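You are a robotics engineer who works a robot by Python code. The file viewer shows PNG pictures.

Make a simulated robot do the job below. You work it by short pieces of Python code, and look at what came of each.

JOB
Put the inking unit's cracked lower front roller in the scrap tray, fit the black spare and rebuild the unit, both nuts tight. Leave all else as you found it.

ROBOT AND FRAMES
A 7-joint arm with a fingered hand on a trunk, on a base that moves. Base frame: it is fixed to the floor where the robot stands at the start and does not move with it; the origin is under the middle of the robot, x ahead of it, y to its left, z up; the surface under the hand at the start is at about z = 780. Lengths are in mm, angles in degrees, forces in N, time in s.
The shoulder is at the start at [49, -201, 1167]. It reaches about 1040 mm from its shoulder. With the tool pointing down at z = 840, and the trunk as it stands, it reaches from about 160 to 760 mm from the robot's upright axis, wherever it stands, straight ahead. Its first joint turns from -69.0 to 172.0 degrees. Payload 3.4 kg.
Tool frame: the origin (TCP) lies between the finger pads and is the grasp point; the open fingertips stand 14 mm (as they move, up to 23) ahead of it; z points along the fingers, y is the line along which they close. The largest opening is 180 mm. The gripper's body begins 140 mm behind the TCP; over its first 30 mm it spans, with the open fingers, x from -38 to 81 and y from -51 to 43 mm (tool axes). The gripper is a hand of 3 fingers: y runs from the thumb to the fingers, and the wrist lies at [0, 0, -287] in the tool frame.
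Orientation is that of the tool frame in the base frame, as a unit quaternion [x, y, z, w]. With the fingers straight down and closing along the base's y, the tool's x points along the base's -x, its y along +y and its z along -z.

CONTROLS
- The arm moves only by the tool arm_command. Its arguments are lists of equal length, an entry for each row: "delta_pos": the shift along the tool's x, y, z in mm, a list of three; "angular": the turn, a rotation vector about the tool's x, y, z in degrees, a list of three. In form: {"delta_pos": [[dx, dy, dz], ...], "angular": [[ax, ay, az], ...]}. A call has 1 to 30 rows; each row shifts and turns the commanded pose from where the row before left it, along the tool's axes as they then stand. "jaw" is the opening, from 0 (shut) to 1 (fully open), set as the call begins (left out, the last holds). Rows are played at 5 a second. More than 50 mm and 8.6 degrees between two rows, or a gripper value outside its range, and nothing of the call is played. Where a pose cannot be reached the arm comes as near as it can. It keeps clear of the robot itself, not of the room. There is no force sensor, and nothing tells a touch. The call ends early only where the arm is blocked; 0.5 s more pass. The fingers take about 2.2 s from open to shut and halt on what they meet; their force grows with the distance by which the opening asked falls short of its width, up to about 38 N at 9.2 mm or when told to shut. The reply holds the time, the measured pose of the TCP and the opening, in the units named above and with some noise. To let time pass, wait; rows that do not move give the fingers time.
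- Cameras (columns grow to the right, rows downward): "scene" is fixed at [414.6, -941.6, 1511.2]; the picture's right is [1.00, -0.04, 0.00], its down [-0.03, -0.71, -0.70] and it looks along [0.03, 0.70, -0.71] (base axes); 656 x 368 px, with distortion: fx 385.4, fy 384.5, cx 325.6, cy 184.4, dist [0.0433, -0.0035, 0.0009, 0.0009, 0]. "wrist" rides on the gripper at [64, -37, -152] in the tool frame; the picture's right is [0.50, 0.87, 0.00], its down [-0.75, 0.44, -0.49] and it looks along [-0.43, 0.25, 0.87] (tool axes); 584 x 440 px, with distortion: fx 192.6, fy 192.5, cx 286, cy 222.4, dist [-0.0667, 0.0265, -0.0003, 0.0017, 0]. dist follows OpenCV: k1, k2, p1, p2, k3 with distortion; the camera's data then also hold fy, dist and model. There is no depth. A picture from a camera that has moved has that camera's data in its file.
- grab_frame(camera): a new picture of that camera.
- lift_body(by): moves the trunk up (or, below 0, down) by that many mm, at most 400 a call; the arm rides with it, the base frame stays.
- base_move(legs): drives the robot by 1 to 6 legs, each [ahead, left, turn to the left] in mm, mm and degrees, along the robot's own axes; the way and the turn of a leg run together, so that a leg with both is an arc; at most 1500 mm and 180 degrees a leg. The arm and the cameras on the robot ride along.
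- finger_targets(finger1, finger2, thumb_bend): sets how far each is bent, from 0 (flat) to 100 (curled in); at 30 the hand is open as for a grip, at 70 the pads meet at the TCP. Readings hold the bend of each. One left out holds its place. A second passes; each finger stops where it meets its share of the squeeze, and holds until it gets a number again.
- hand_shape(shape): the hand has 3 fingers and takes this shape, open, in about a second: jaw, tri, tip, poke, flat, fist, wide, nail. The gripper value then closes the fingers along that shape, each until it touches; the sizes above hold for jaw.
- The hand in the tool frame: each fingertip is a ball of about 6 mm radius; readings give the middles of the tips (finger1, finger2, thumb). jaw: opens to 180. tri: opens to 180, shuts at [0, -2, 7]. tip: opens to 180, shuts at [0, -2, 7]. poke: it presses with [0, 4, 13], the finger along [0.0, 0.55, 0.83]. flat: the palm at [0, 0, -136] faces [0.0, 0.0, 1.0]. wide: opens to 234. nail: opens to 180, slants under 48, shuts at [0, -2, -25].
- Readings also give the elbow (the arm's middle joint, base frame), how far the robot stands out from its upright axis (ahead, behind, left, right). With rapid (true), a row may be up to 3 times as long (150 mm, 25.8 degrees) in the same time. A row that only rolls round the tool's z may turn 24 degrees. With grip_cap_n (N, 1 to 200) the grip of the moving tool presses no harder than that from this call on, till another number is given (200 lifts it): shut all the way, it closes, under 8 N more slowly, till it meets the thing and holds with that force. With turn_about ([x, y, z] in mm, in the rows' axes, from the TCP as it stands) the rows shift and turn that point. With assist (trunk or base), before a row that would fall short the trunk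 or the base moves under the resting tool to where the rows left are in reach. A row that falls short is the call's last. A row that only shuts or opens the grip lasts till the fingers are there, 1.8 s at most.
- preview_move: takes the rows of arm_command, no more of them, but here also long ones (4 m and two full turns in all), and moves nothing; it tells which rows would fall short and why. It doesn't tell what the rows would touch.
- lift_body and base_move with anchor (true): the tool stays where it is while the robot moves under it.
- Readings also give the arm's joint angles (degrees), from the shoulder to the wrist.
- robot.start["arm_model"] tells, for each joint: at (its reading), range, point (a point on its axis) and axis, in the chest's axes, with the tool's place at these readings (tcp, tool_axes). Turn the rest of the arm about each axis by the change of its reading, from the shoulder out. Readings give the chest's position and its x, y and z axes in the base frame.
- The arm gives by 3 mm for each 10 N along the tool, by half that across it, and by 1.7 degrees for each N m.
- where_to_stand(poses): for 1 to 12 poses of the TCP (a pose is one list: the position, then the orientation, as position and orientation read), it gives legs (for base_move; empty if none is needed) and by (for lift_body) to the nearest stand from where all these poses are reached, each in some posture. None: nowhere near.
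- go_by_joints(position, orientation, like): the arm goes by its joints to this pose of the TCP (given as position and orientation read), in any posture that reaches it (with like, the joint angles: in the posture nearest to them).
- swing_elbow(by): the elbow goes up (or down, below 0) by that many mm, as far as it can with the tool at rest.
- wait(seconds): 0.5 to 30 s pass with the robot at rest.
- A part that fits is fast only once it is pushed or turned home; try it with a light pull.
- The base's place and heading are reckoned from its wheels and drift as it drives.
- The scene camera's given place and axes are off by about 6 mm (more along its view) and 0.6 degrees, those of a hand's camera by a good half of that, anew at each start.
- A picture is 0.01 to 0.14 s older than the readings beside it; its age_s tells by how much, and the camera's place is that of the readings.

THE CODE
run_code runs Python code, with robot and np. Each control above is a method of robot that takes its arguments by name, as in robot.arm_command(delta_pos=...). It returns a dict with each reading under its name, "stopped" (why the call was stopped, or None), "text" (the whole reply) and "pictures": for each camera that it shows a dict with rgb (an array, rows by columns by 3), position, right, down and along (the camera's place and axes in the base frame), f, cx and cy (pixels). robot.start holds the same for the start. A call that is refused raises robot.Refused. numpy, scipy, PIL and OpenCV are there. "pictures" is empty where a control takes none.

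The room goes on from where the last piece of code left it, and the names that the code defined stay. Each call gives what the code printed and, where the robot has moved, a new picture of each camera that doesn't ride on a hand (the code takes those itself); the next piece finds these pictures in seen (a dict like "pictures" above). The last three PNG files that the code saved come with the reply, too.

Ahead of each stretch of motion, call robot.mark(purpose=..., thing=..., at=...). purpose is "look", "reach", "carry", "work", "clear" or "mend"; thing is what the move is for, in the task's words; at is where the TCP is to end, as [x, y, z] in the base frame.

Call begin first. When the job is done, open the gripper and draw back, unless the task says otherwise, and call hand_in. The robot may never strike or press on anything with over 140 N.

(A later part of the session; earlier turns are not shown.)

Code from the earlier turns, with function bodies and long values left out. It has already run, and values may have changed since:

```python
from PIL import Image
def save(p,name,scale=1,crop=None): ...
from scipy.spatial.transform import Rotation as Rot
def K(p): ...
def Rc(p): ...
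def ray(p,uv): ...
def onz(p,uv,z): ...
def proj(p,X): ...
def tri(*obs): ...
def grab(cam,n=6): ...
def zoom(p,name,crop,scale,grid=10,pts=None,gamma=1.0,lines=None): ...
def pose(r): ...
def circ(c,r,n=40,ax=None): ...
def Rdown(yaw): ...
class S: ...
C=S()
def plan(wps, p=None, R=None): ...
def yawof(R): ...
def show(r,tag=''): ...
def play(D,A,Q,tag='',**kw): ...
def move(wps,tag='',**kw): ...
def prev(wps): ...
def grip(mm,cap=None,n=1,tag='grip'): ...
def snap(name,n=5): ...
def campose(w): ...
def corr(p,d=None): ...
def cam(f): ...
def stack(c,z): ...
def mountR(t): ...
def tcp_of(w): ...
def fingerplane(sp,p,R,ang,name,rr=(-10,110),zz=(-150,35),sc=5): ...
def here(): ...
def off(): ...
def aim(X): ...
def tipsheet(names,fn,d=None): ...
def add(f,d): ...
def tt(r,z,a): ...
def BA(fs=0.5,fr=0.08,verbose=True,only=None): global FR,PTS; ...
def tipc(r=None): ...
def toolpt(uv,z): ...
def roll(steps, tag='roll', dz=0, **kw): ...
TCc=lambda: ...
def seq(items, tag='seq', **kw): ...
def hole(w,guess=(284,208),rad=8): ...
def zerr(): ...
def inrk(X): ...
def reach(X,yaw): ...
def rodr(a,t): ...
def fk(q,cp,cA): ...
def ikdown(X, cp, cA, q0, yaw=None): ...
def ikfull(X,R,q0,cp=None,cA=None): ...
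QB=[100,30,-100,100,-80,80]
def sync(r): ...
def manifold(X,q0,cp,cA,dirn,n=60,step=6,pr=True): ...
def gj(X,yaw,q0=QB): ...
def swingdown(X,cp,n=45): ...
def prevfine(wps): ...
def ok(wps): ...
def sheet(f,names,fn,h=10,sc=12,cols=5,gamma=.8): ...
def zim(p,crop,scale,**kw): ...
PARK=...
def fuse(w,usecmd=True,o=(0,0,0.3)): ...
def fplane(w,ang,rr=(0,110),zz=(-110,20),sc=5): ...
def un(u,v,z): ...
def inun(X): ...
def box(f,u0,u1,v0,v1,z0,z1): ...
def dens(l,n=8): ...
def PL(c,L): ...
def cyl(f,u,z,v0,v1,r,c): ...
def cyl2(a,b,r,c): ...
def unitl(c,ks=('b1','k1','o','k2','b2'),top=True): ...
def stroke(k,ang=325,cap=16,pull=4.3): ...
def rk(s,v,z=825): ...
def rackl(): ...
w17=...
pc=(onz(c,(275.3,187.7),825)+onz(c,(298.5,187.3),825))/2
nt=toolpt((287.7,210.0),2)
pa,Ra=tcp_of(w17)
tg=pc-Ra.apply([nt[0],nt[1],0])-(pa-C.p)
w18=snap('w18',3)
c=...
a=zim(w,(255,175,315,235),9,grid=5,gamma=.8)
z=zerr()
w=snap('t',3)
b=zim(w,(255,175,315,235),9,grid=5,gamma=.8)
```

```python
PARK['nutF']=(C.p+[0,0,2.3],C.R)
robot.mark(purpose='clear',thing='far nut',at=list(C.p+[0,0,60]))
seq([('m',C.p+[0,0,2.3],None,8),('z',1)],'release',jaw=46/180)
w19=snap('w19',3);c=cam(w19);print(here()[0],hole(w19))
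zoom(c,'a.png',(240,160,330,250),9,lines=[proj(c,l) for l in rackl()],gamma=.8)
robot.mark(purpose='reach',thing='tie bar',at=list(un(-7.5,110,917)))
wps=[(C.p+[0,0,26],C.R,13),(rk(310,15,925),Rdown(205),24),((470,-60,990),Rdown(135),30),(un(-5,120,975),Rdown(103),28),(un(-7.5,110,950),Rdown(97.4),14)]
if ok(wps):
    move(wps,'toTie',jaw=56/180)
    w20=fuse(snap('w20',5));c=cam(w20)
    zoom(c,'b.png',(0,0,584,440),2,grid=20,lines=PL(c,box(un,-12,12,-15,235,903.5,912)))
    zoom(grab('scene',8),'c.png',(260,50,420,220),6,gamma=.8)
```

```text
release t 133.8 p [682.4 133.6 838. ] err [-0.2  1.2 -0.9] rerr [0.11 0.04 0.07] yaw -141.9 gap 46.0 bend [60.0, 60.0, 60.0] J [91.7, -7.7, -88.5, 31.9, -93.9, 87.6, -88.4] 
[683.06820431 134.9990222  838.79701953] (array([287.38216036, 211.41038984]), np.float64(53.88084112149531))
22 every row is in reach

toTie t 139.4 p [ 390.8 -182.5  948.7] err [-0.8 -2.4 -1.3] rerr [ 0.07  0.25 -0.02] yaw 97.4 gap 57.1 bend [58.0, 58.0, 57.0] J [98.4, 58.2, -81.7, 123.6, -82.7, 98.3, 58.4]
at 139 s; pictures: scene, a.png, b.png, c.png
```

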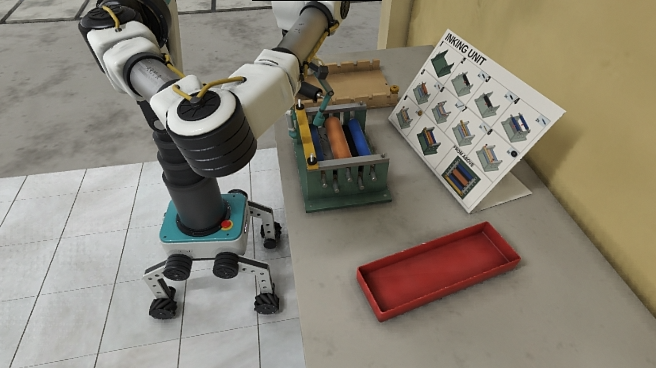

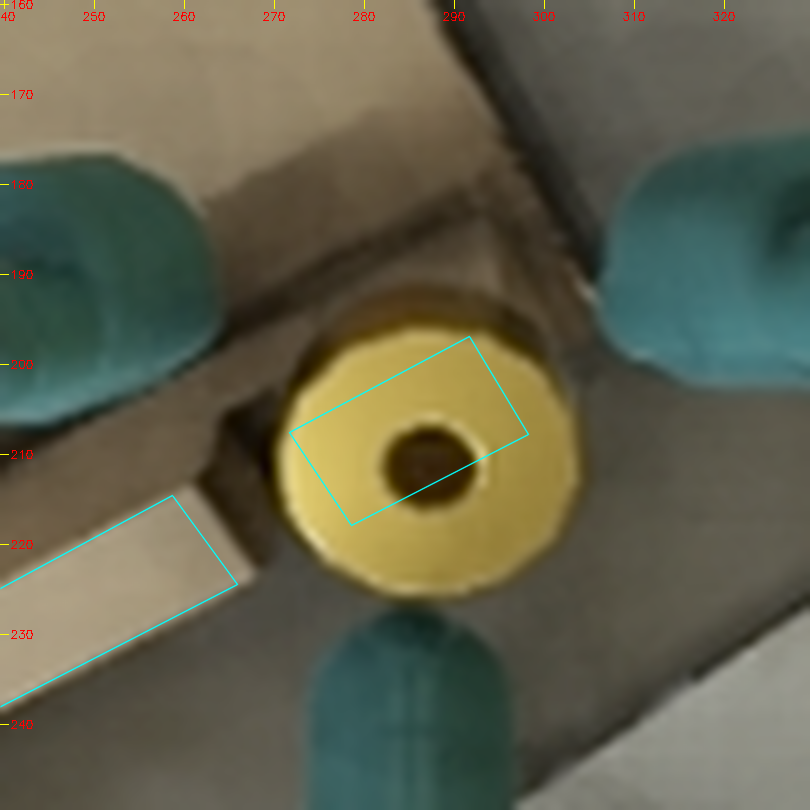

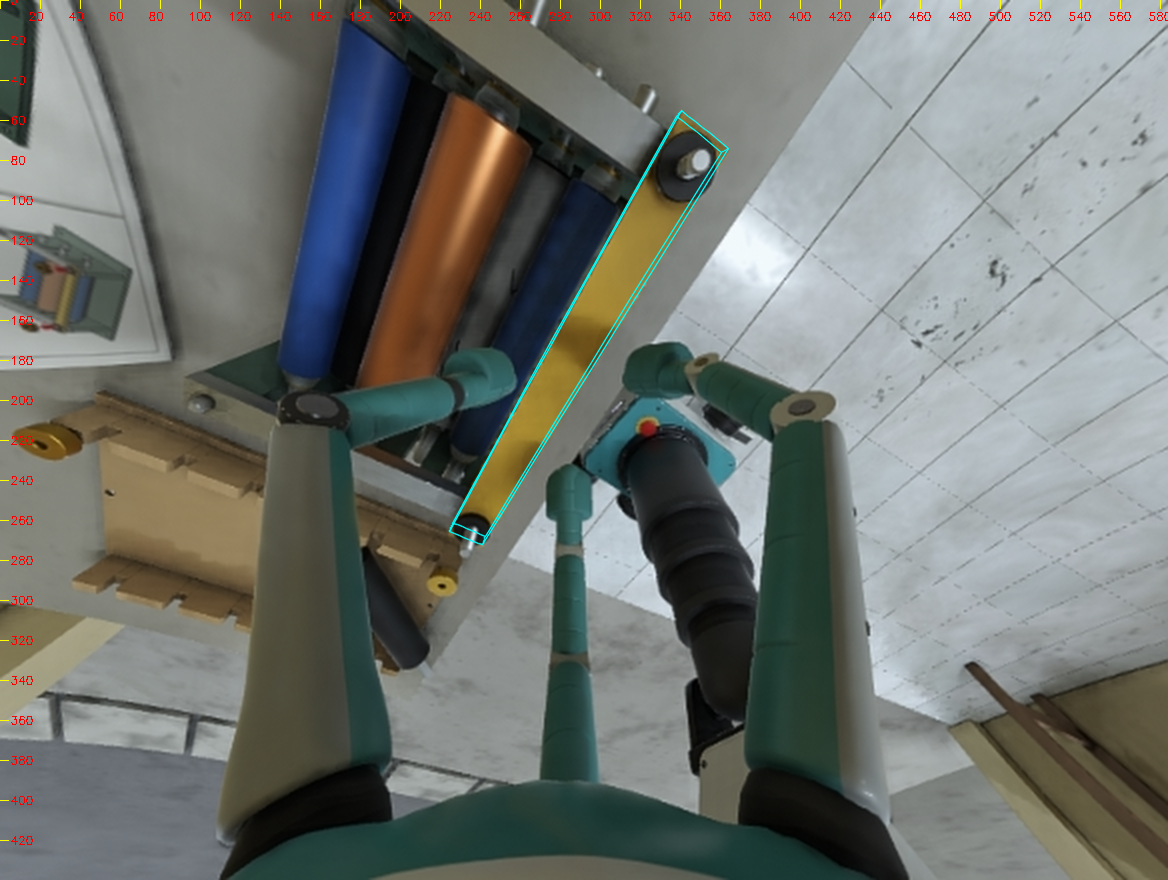

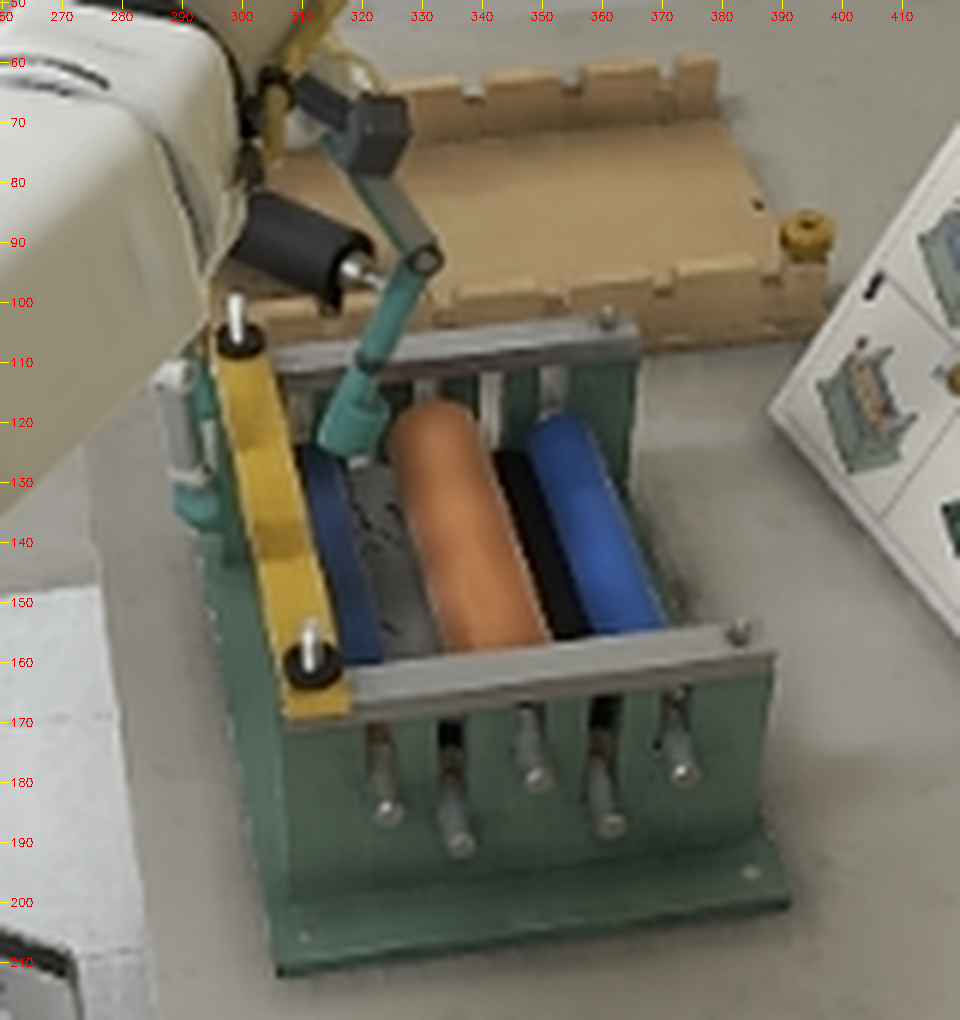

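```python
move([(un(-7.2,110,930),C.R,10),(un(-7.2,110,917.3),C.R,5)],'down',jaw=64/180)
print(inun(here()[0]),inun(np.array(C.last['position'])))
w21=fuse(snap('w21',4))
robot.mark(purpose='carry',thing='tie bar',at=list(rk(285,110,840)))
grip(20,cap=14);print(C.last['fingertips'],inun(here()[0]),inun(np.array(C.last['position'])))
w22=fuse(snap('w22',4),False)
TB=lambda:box(un,-12,12,-15,235,903.5,912)
Image.fromarray(np.hstack([zim(cam(w),(215,30,395,310),3,lines=PL(cam(w),TB()),gamma=.8,grid=20) for w in(w21,w22)])).save('a.png')
zoom(grab('scene',8),'c.png',(275,90,345,180),11,gamma=.8)
```

```text
down t 141.0 p [ 392.6 -180.   916.4] err [ 0.7  0.  -0.9] rerr [ 0.07  0.25 -0.02] yaw 97.4 gap 65.4 bend [56.0, 56.0, 55.0] J [95.0, 58.3, -83.2, 124.1, -86.5, 95.6, 58.4] 
[ -5.8 110.4 916.4] [ -6.5 110.  916.4]
grip t 142.5 p [ 392.4 -180.   916.1] err [ 0.5  0.  -1.2] rerr [ 0.07  0.25 -0.02] yaw 97.4 gap 28.5 bend [70.0, 70.0, 62.0] J [95.0, 58.4, -83.2, 124.2, -86.6, 95.6, 58.4] 
[[5.3, 8.6, 4.3], [-5.6, 8.7, 4.7], [0.3, -22.1, 6.3]] [ -6.  110.5 916.1] [ -6.7 110.  916.1]
at 143 s; pictures: scene, a.png, c.png
```

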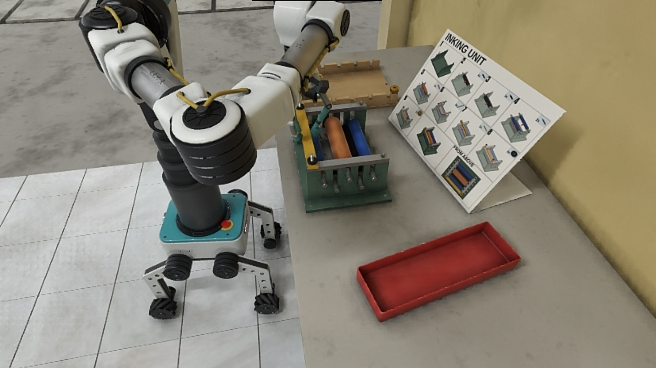

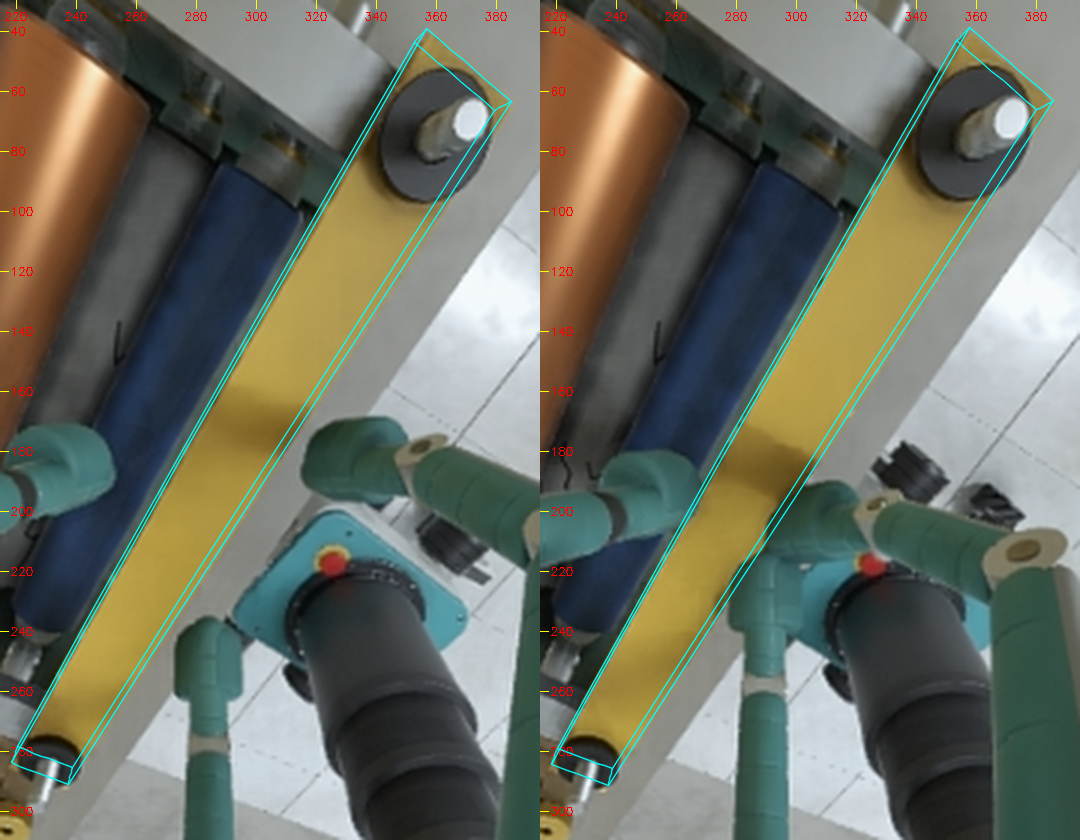

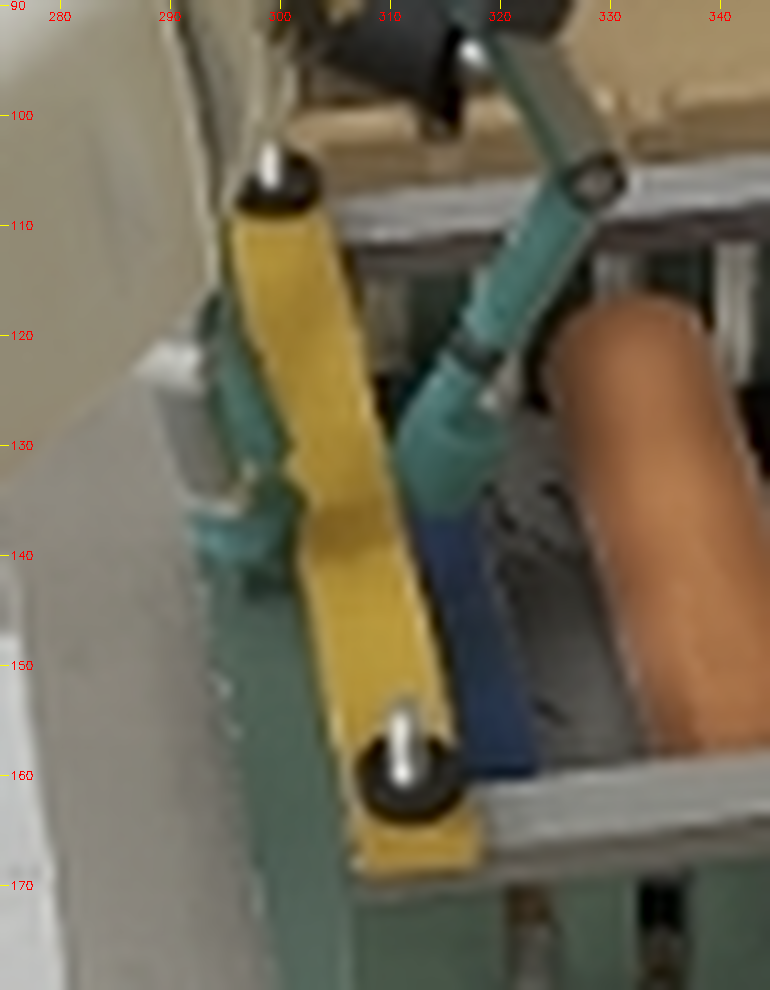

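```python
GR={'tie':(C.p.copy(),C.R)}
move([(C.p+[0,0,12],C.R,2.5)],'lift');print(zerr(),C.last['fingertips'])
w23=fuse(snap('w23',4),False)
def tiel(dz): return box(un,-12,12,-15,235,903.5+dz,912+dz)+[circ(un(0,v,918+dz),12) for v in(0,220)]
Image.fromarray(np.hstack([zim(w22,(215,30,395,310),3,gamma=.8,grid=20),zim(cam(w23),(215,30,395,310),3,lines=PL(cam(w23),tiel(12)),gamma=.8,grid=20)])).save('a.png')
s_=grab('scene',8);zoom(cam(s_),'c.png',(275,90,345,180),11,gamma=.8,lines=PL(cam(s_),tiel(12)))
```

```text
lift t 144.0 p [ 391.5 -179.9  927.4] err [-0.4  0.1 -1.9] rerr [ 0.15  0.17 -0.02] yaw 97.4 gap 28.5 bend [70.0, 70.0, 62.0] J [96.0, 58.3, -82.3, 124.2, -85.2, 96.6, 58.7] 
-1.651326603739335 [[4.8, 8.4, 3.3], [-5.6, 8.7, 4.7], [0.2, -23.6, 6.2]]
at 144 s; pictures: scene, a.png, c.png
```

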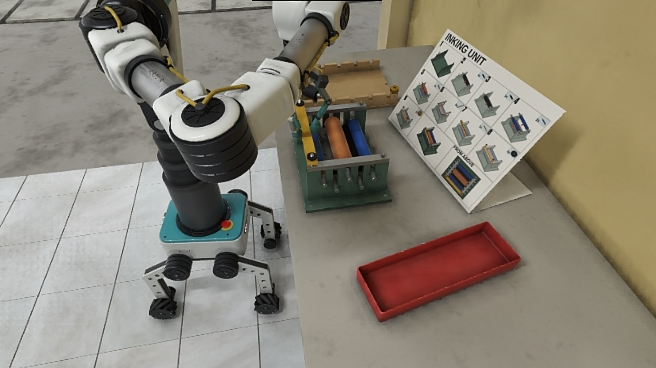

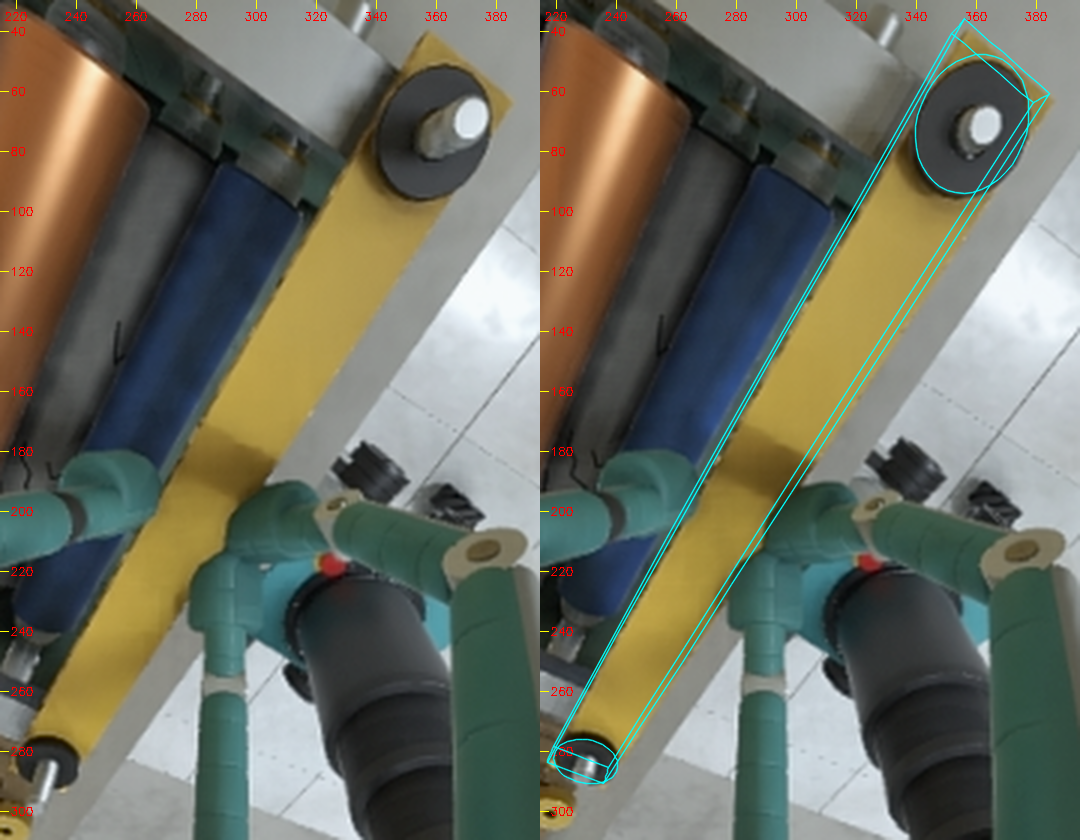

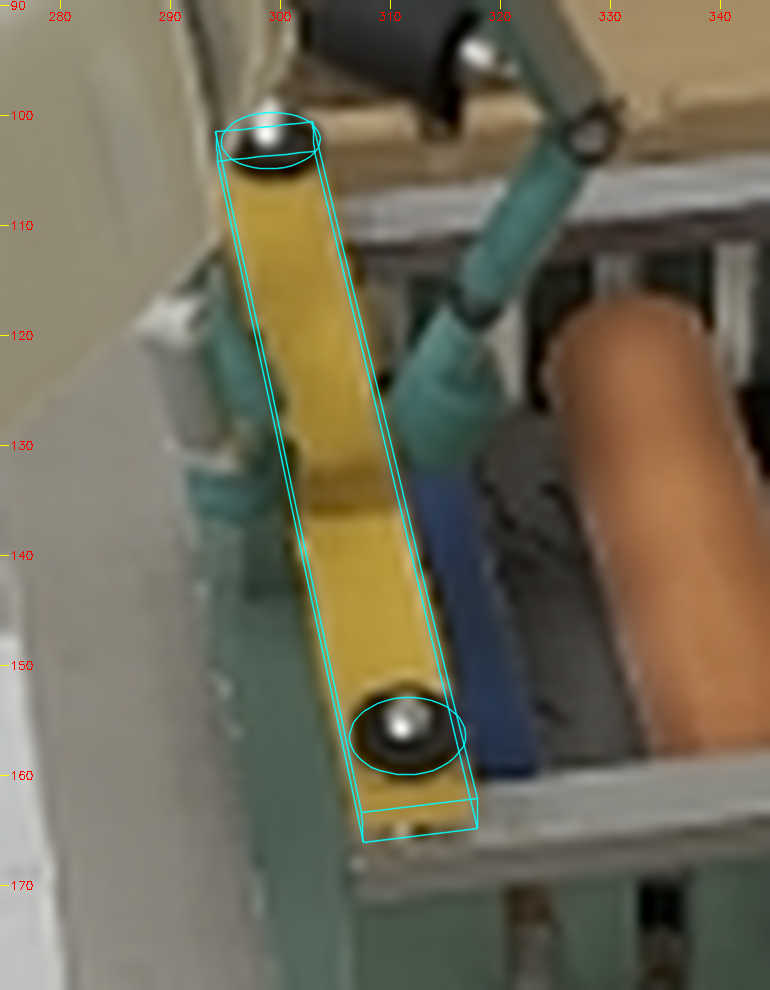

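```python
move([(C.p+[0,0,24],C.R,2.5),(C.p+[0,0,34],C.R,4)],'lift');print(zerr(),C.last['fingertips'])
w24=fuse(snap('w24',4),False)
Image.fromarray(np.vstack([np.hstack([zim(w,(325,30,395,105),7,gamma=.7,grid=10) for w in(w22,w24)]),np.hstack([zim(w,(212,262,247,300),14,gamma=.7,grid=10) for w in(w22,w24)])])).save('a.png')
zoom(w24,'b.png',(190,20,400,320),3,gamma=.8,grid=20)
s_=grab('scene',8);zoom(cam(s_),'c.png',(275,80,345,180),10,gamma=.8,lines=PL(cam(s_),tiel(45)))
```

```text
lift t 147.0 p [ 391.3 -181.2  962.7] err [-0.6 -1.2 -0.6] rerr [ 0.07  0.25 -0.02] yaw 97.4 gap 28.4 bend [70.0, 70.0, 62.0] J [100.7, 57.8, -81.6, 123.1, -80.6, 99.3, 58.7] 
0.19242228686005092 [[4.1, 8.7, 3.9], [-5.6, 8.7, 4.7], [0.0, -22.2, 6.6]]
at 147 s; pictures: scene, a.png, b.png, c.png
```

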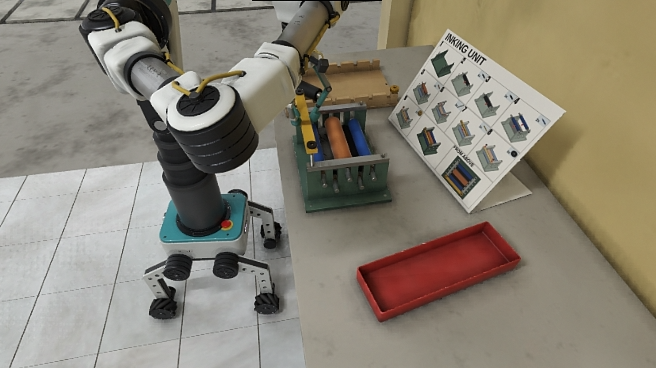

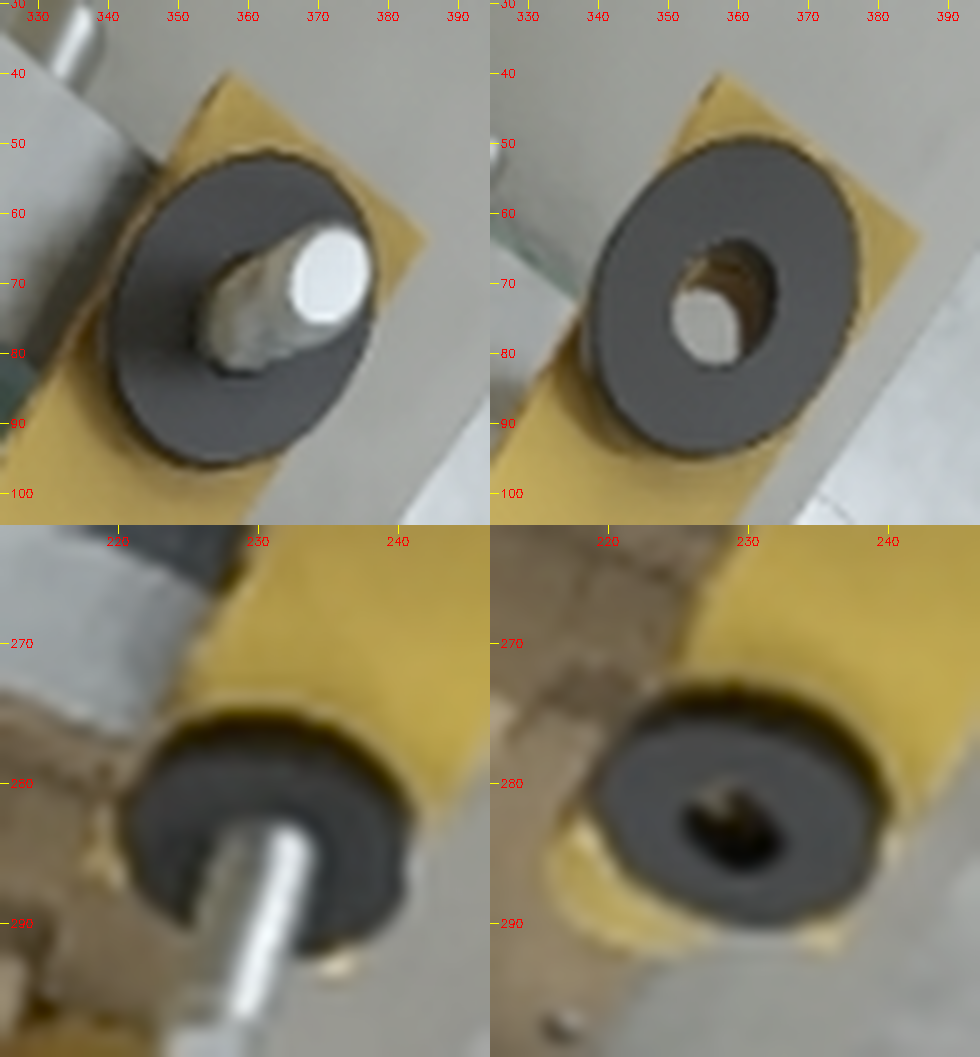

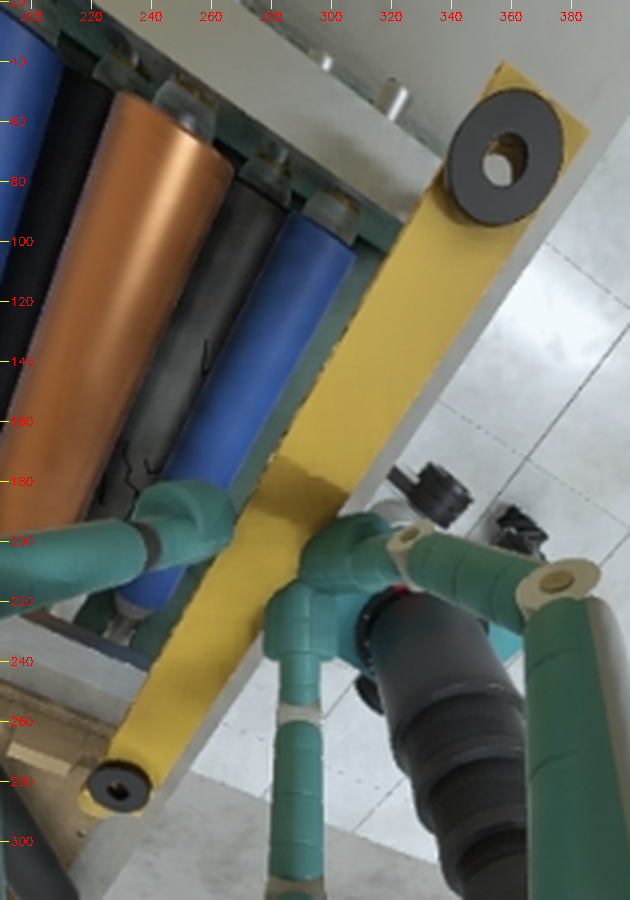

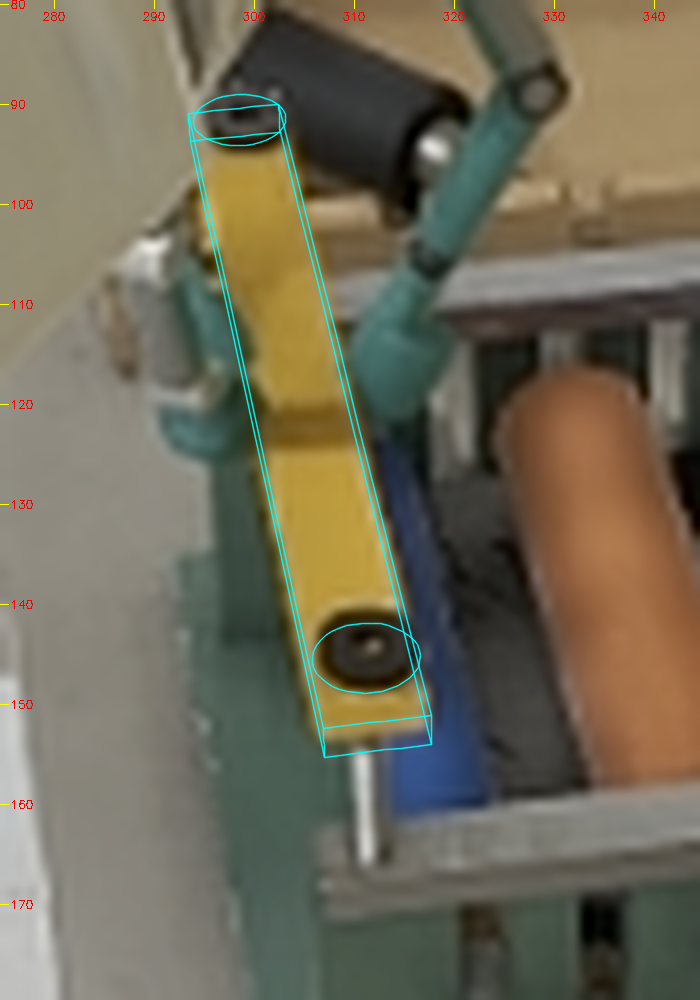

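```python
from scipy.interpolate import PchipInterpolator, CubicSpline
def smooth(wps,vmax=30,amax=8.0,n=None):
    # flowing path through (pos,R) points, easing in and out; returns plan()-style waypoints, one per row
    P=np.array([C.p]+[np.array(w[0],float) for w in wps]);Rs=[C.R]+[w[1] for w in wps]
    ang=np.array([np.degrees((Rs[i].inv()*Rs[i+1]).magnitude()) for i in range(len(wps))]);ds=np.linalg.norm(np.diff(P,axis=0),axis=1)
    T=np.r_[0,np.cumsum(np.maximum(np.maximum(ds/vmax,ang/amax),1e-3))]
    sp=PchipInterpolator(T,P)
    def RR(t):
        i=min(np.searchsorted(T,t,'right')-1,len(wps)-1);return Rs[i]*Rot.from_rotvec((Rs[i].inv()*Rs[i+1]).as_rotvec()*(t-T[i])/(T[i+1]-T[i]))
    ramp=3
    N=int(np.ceil(T[-1]+ramp)) if n is None else n
    k=np.arange(N)+.5;v=np.minimum(1,np.minimum(k,N-k)/ramp) if n is None else np.sin(np.pi*k/N)
    ts=np.cumsum(v)/v.sum()*T[-1]
    return [(sp(t),RR(t),49.9,8.55) for t in ts]
Rt=Rdown(97.7)
wps=smooth([(un(15,150,968),C.R),(rk(230,20,950),Rt),(rk(283,110,875),Rt),(rk(283,110,858),Rt)],n=28)
if ok(wps):
    move(wps,'tie')
    w25=fuse(snap('w25',4));c=cam(w25);print(C.last['fingertips'])
    zoom(c,'a.png',(0,0,584,440),2,grid=20,lines=[proj(c,l) for l in rackl()])
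    Image.fromarray(np.vstack([np.hstack([zim(w,(325,30,395,105),7,gamma=.7,grid=10) for w in(w24,w25)]),np.hstack([zim(w,(212,262,247,300),14,gamma=.7,grid=10) for w in(w24,w25)])])).save('b.png')
    zoom(grab('scene',8),'c.png',(330,30,420,130),9,gamma=.8)
```

```text
28 every row is in reach

tie t 153.8 p [606.8 231.3 858.8] err [-0.2 -0.2  0.8] rerr [ 0.17 -0.15 -0.16] yaw 97.5 gap 28.4 bend [70.0, 70.0, 62.0] J [94.1, -14.8, -90.6, 37.8, -90.9, 88.5, 45.2] 
[[4.1, 8.7, 3.9], [-4.1, 8.4, 3.6], [0.0, -22.2, 6.6]]
at 154 s; pictures: scene, a.png, b.png, c.png
```

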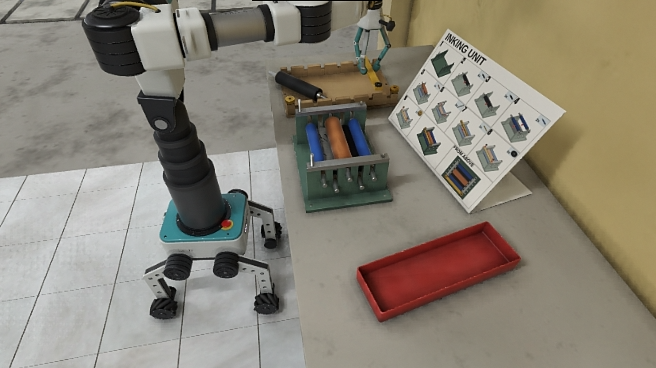

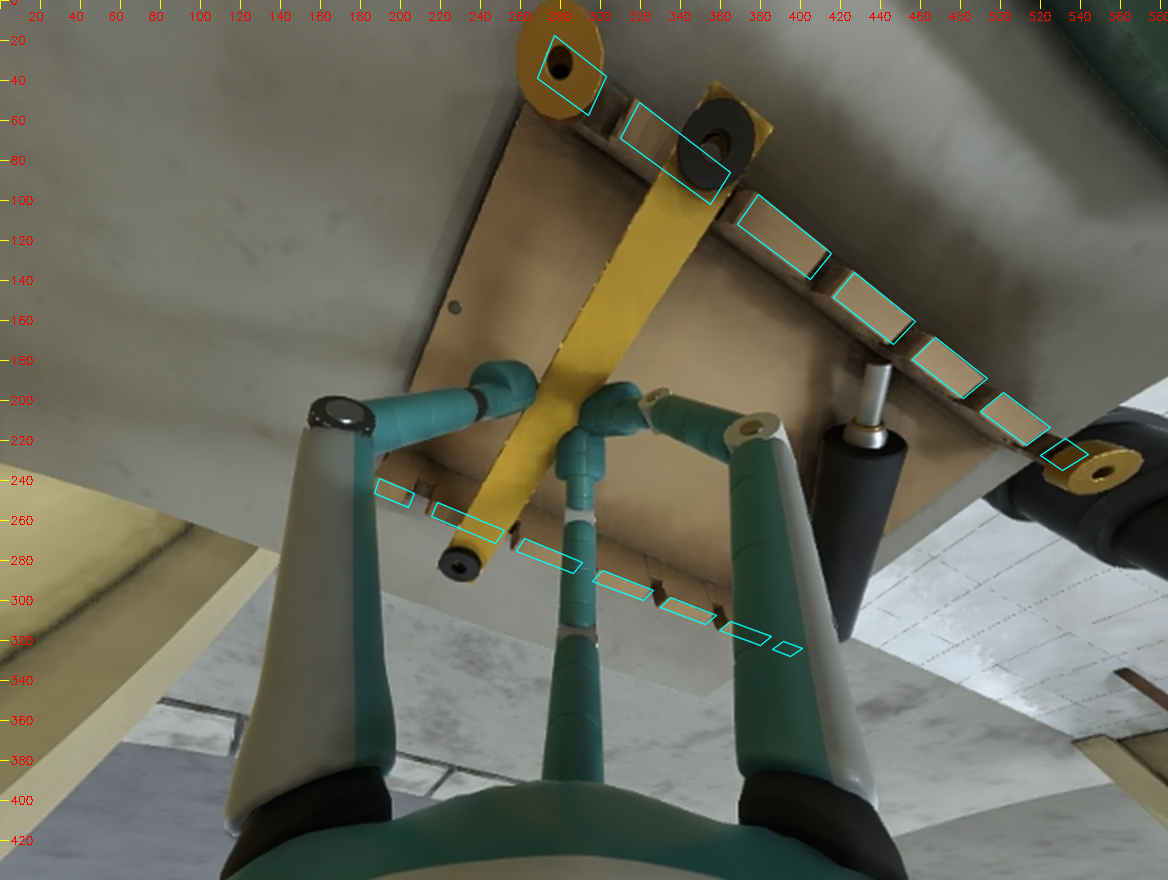

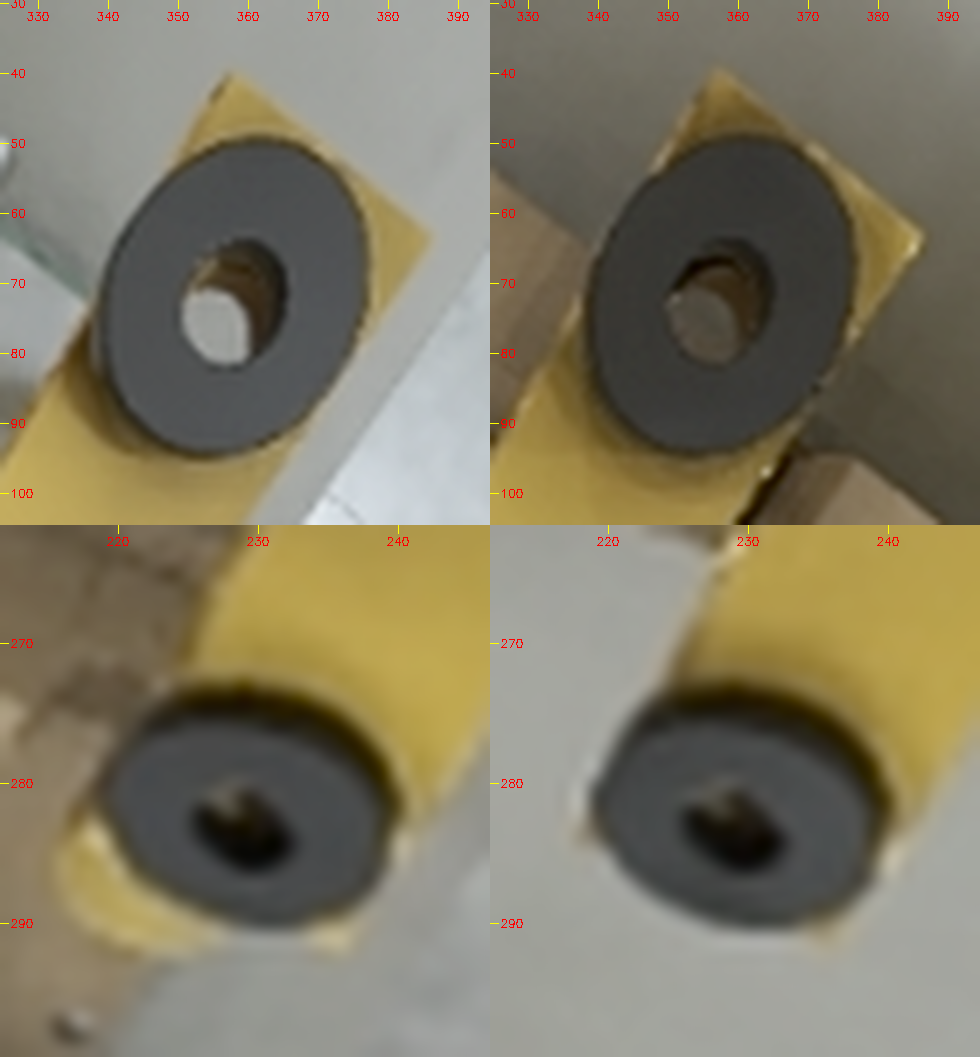

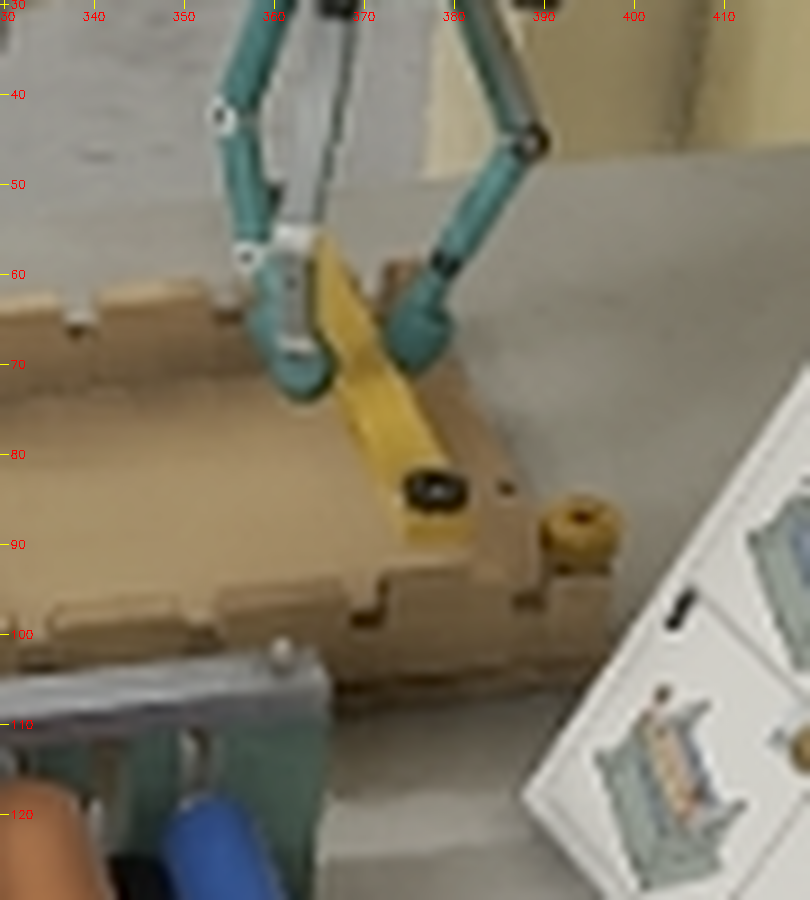

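```python
move([(rk(285,110,844),C.R,5),(rk(285,110,835.5),C.R,2)],'set');z=zerr();print(z,C.last['fingertips'])
w26=fuse(snap('w26',3),False)
def tiecmp(ws,fn):
    Image.fromarray(np.vstack([np.hstack([zim(w,(325,30,395,105),7,gamma=.7,grid=10) for w in ws]),np.hstack([zim(w,(212,262,247,300),14,gamma=.7,grid=10) for w in ws])])).save(fn)
tiecmp((w25,w26),'a.png')
```

```text
set t 155.7 p [606.4 232.4 835.3] err [-2.6  0.6 -0.2] rerr [ 0.1  -0.24 -0.16] yaw 97.5 gap 28.4 bend [70.0, 70.0, 62.0] J [92.4, -15.4, -91.5, 36.6, -91.6, 86.8, 44.5] 
0.9753862861721245 [[4.1, 8.7, 3.9], [-4.1, 8.4, 3.6], [0.0, -22.2, 6.6]]
at 156 s; pictures: scene, a.png
```

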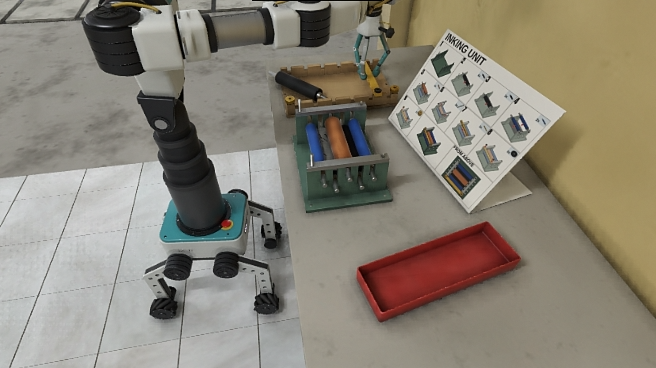

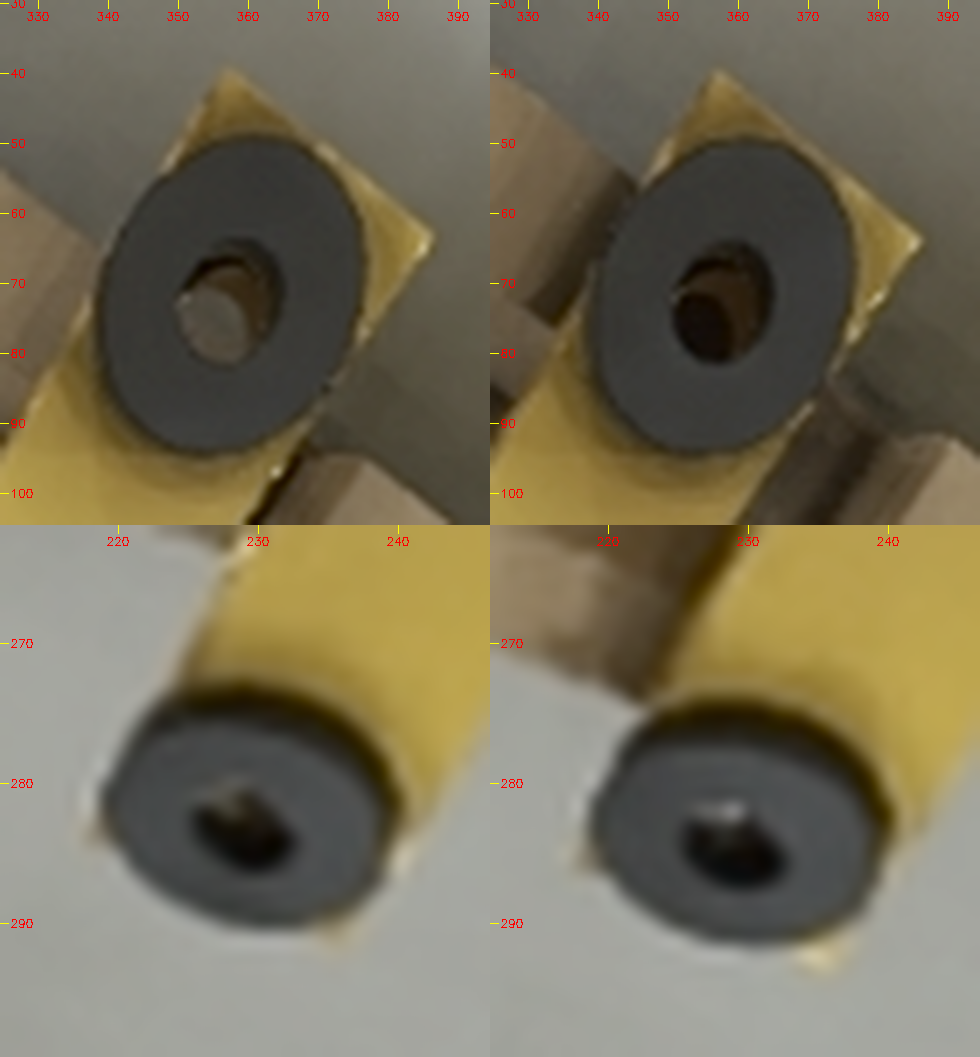

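```python
move([(C.p+[0,0,-1.5],C.R,2)],'set');z=zerr();print(z)
w27=fuse(snap('w27',3),False)
PARK['tie']=(C.p.copy(),C.R)
robot.mark(purpose='clear',thing='tie bar',at=list(C.p+[0,0,60]))
grip(62);print(C.last['fingertips'],zerr())
w28=fuse(snap('w28',3))
tiecmp((w26,w27,w28),'a.png')
```

```text
set t 156.1 p [606.4 232.4 835.1] err [-2.6  0.6  1.1] rerr [ 0.1  -0.24 -0.16] yaw 97.5 gap 28.4 bend [70.0, 70.0, 62.0] J [92.3, -15.4, -91.5, 36.6, -91.6, 86.8, 44.5] 
2.316148263612604
grip t 157.5 p [608.2 232.2 833.5] err [-0.8  0.4 -0.5] rerr [ 0.09 -0.08 -0.16] yaw 97.5 gap 61.4 bend [57.0, 56.0, 56.0] J [92.1, -15.4, -91.6, 36.4, -91.7, 86.7, 44.4] 
[[31.2, 17.7, 6.8], [-32.6, 18.8, 6.6], [0.4, -38.1, 6.0]] -0.11380811432547944
at 158 s; pictures: scene, a.png
```

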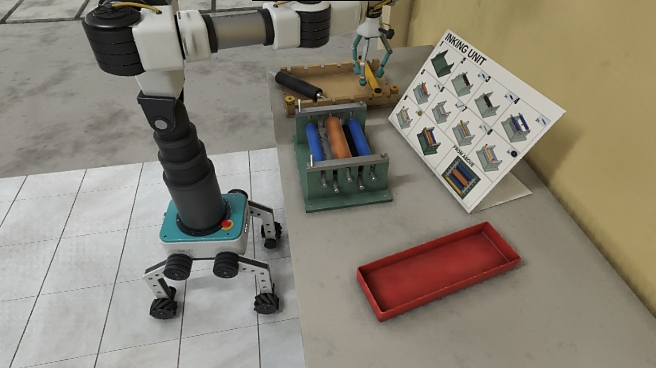

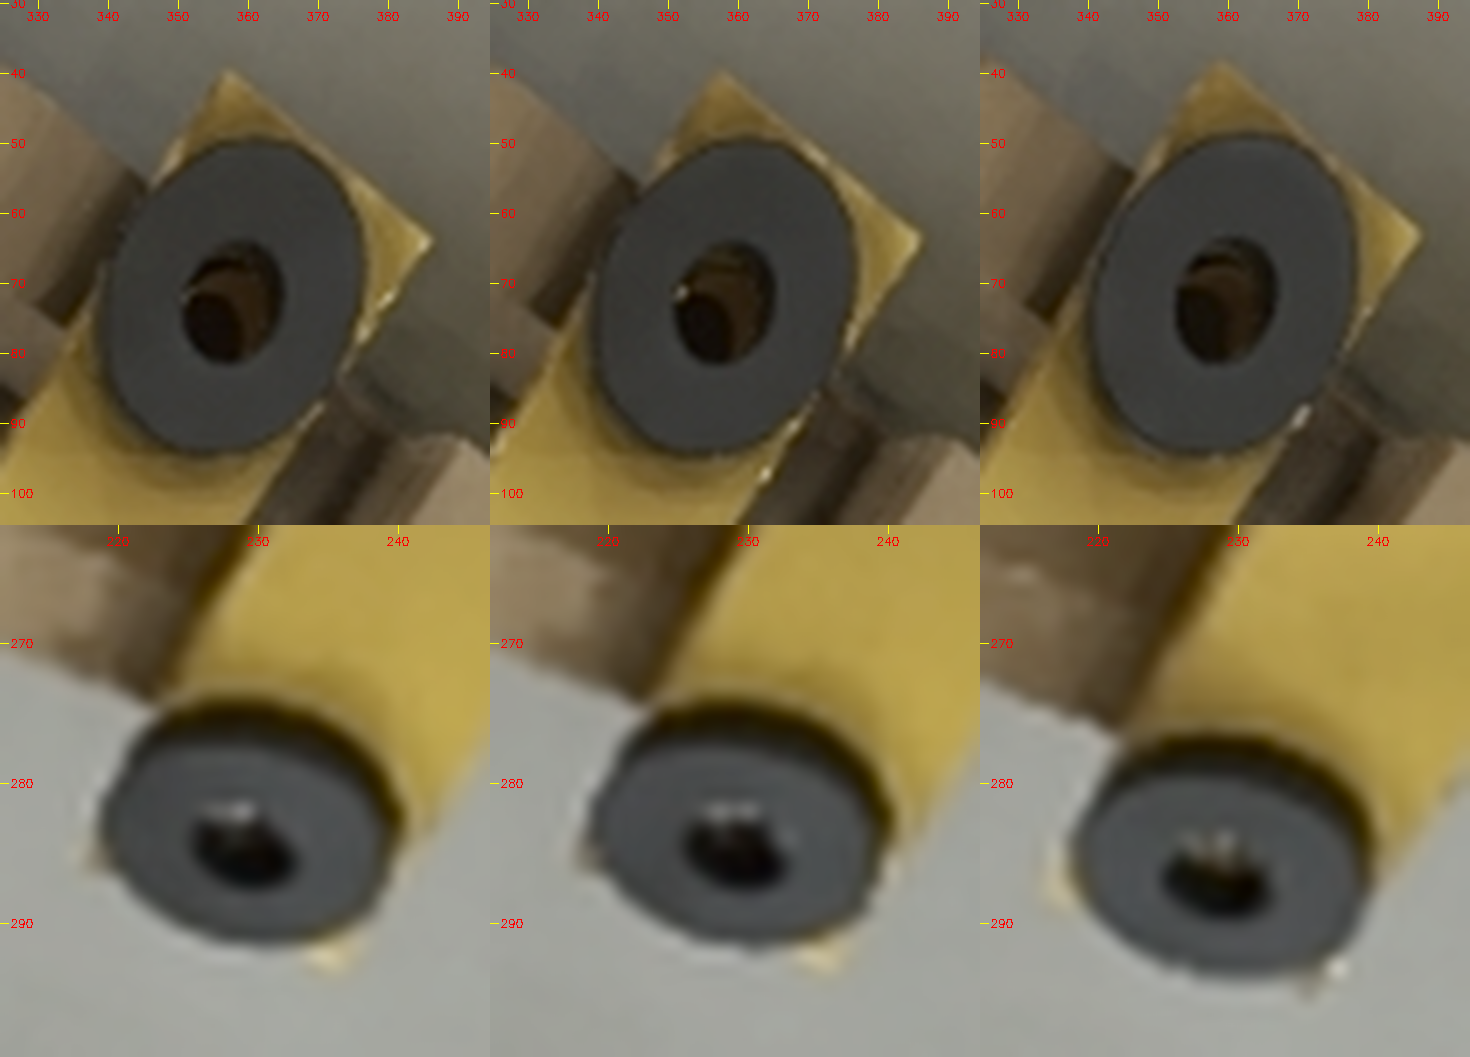

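```python
for s_ in(130,144): print(ikfull(rk(s_,225,837),Rdown(187.7),QB).round(),ikfull(rk(s_,225,900),Rdown(187.7),QB).round())
robot.mark(purpose='reach',thing='far grey bar',at=list(un(85,225,906)))
Rb=Rdown(187.4)
wps=smooth([(C.p+[0,0,35],C.R),(rk(215,0,945),Rdown(140)),(un(90,235,970),Rdown(183)),(un(85,225,940),Rb)],vmax=32)
if ok(wps):
    move(wps,'toBarF',jaw=100/180)
    w29=fuse(snap('w29',4));c=cam(w29)
    zoom(c,'a.png',(0,0,584,440),2,grid=20,lines=PL(c,box(un,-14,184,210,230,893.5,903.5)))
    zoom(grab('scene',8),'c.png',(260,50,420,220),6,gamma=.8)
```

```text
[ 95. -22. -96.  55. -87.  84. -21.] [103. -22. -97.  56. -79.  86. -21.]
[ 94. -23. -96.  52. -87.  85. -23.] [103. -23. -97.  52. -79.  86. -23.]
16 every row is in reach

toBarF t 161.9 p [467.8 -52.3 940.1] err [-0.7  1.8  0.1] rerr [ 0.13 -0.22 -0.18] yaw -172.8 gap 99.4 bend [48.0, 48.0, 48.0] J [97.6, 34.8, -83.0, 105.8, -86.4, 97.4, -25.9]
at 162 s; pictures: scene, a.png, c.png
```

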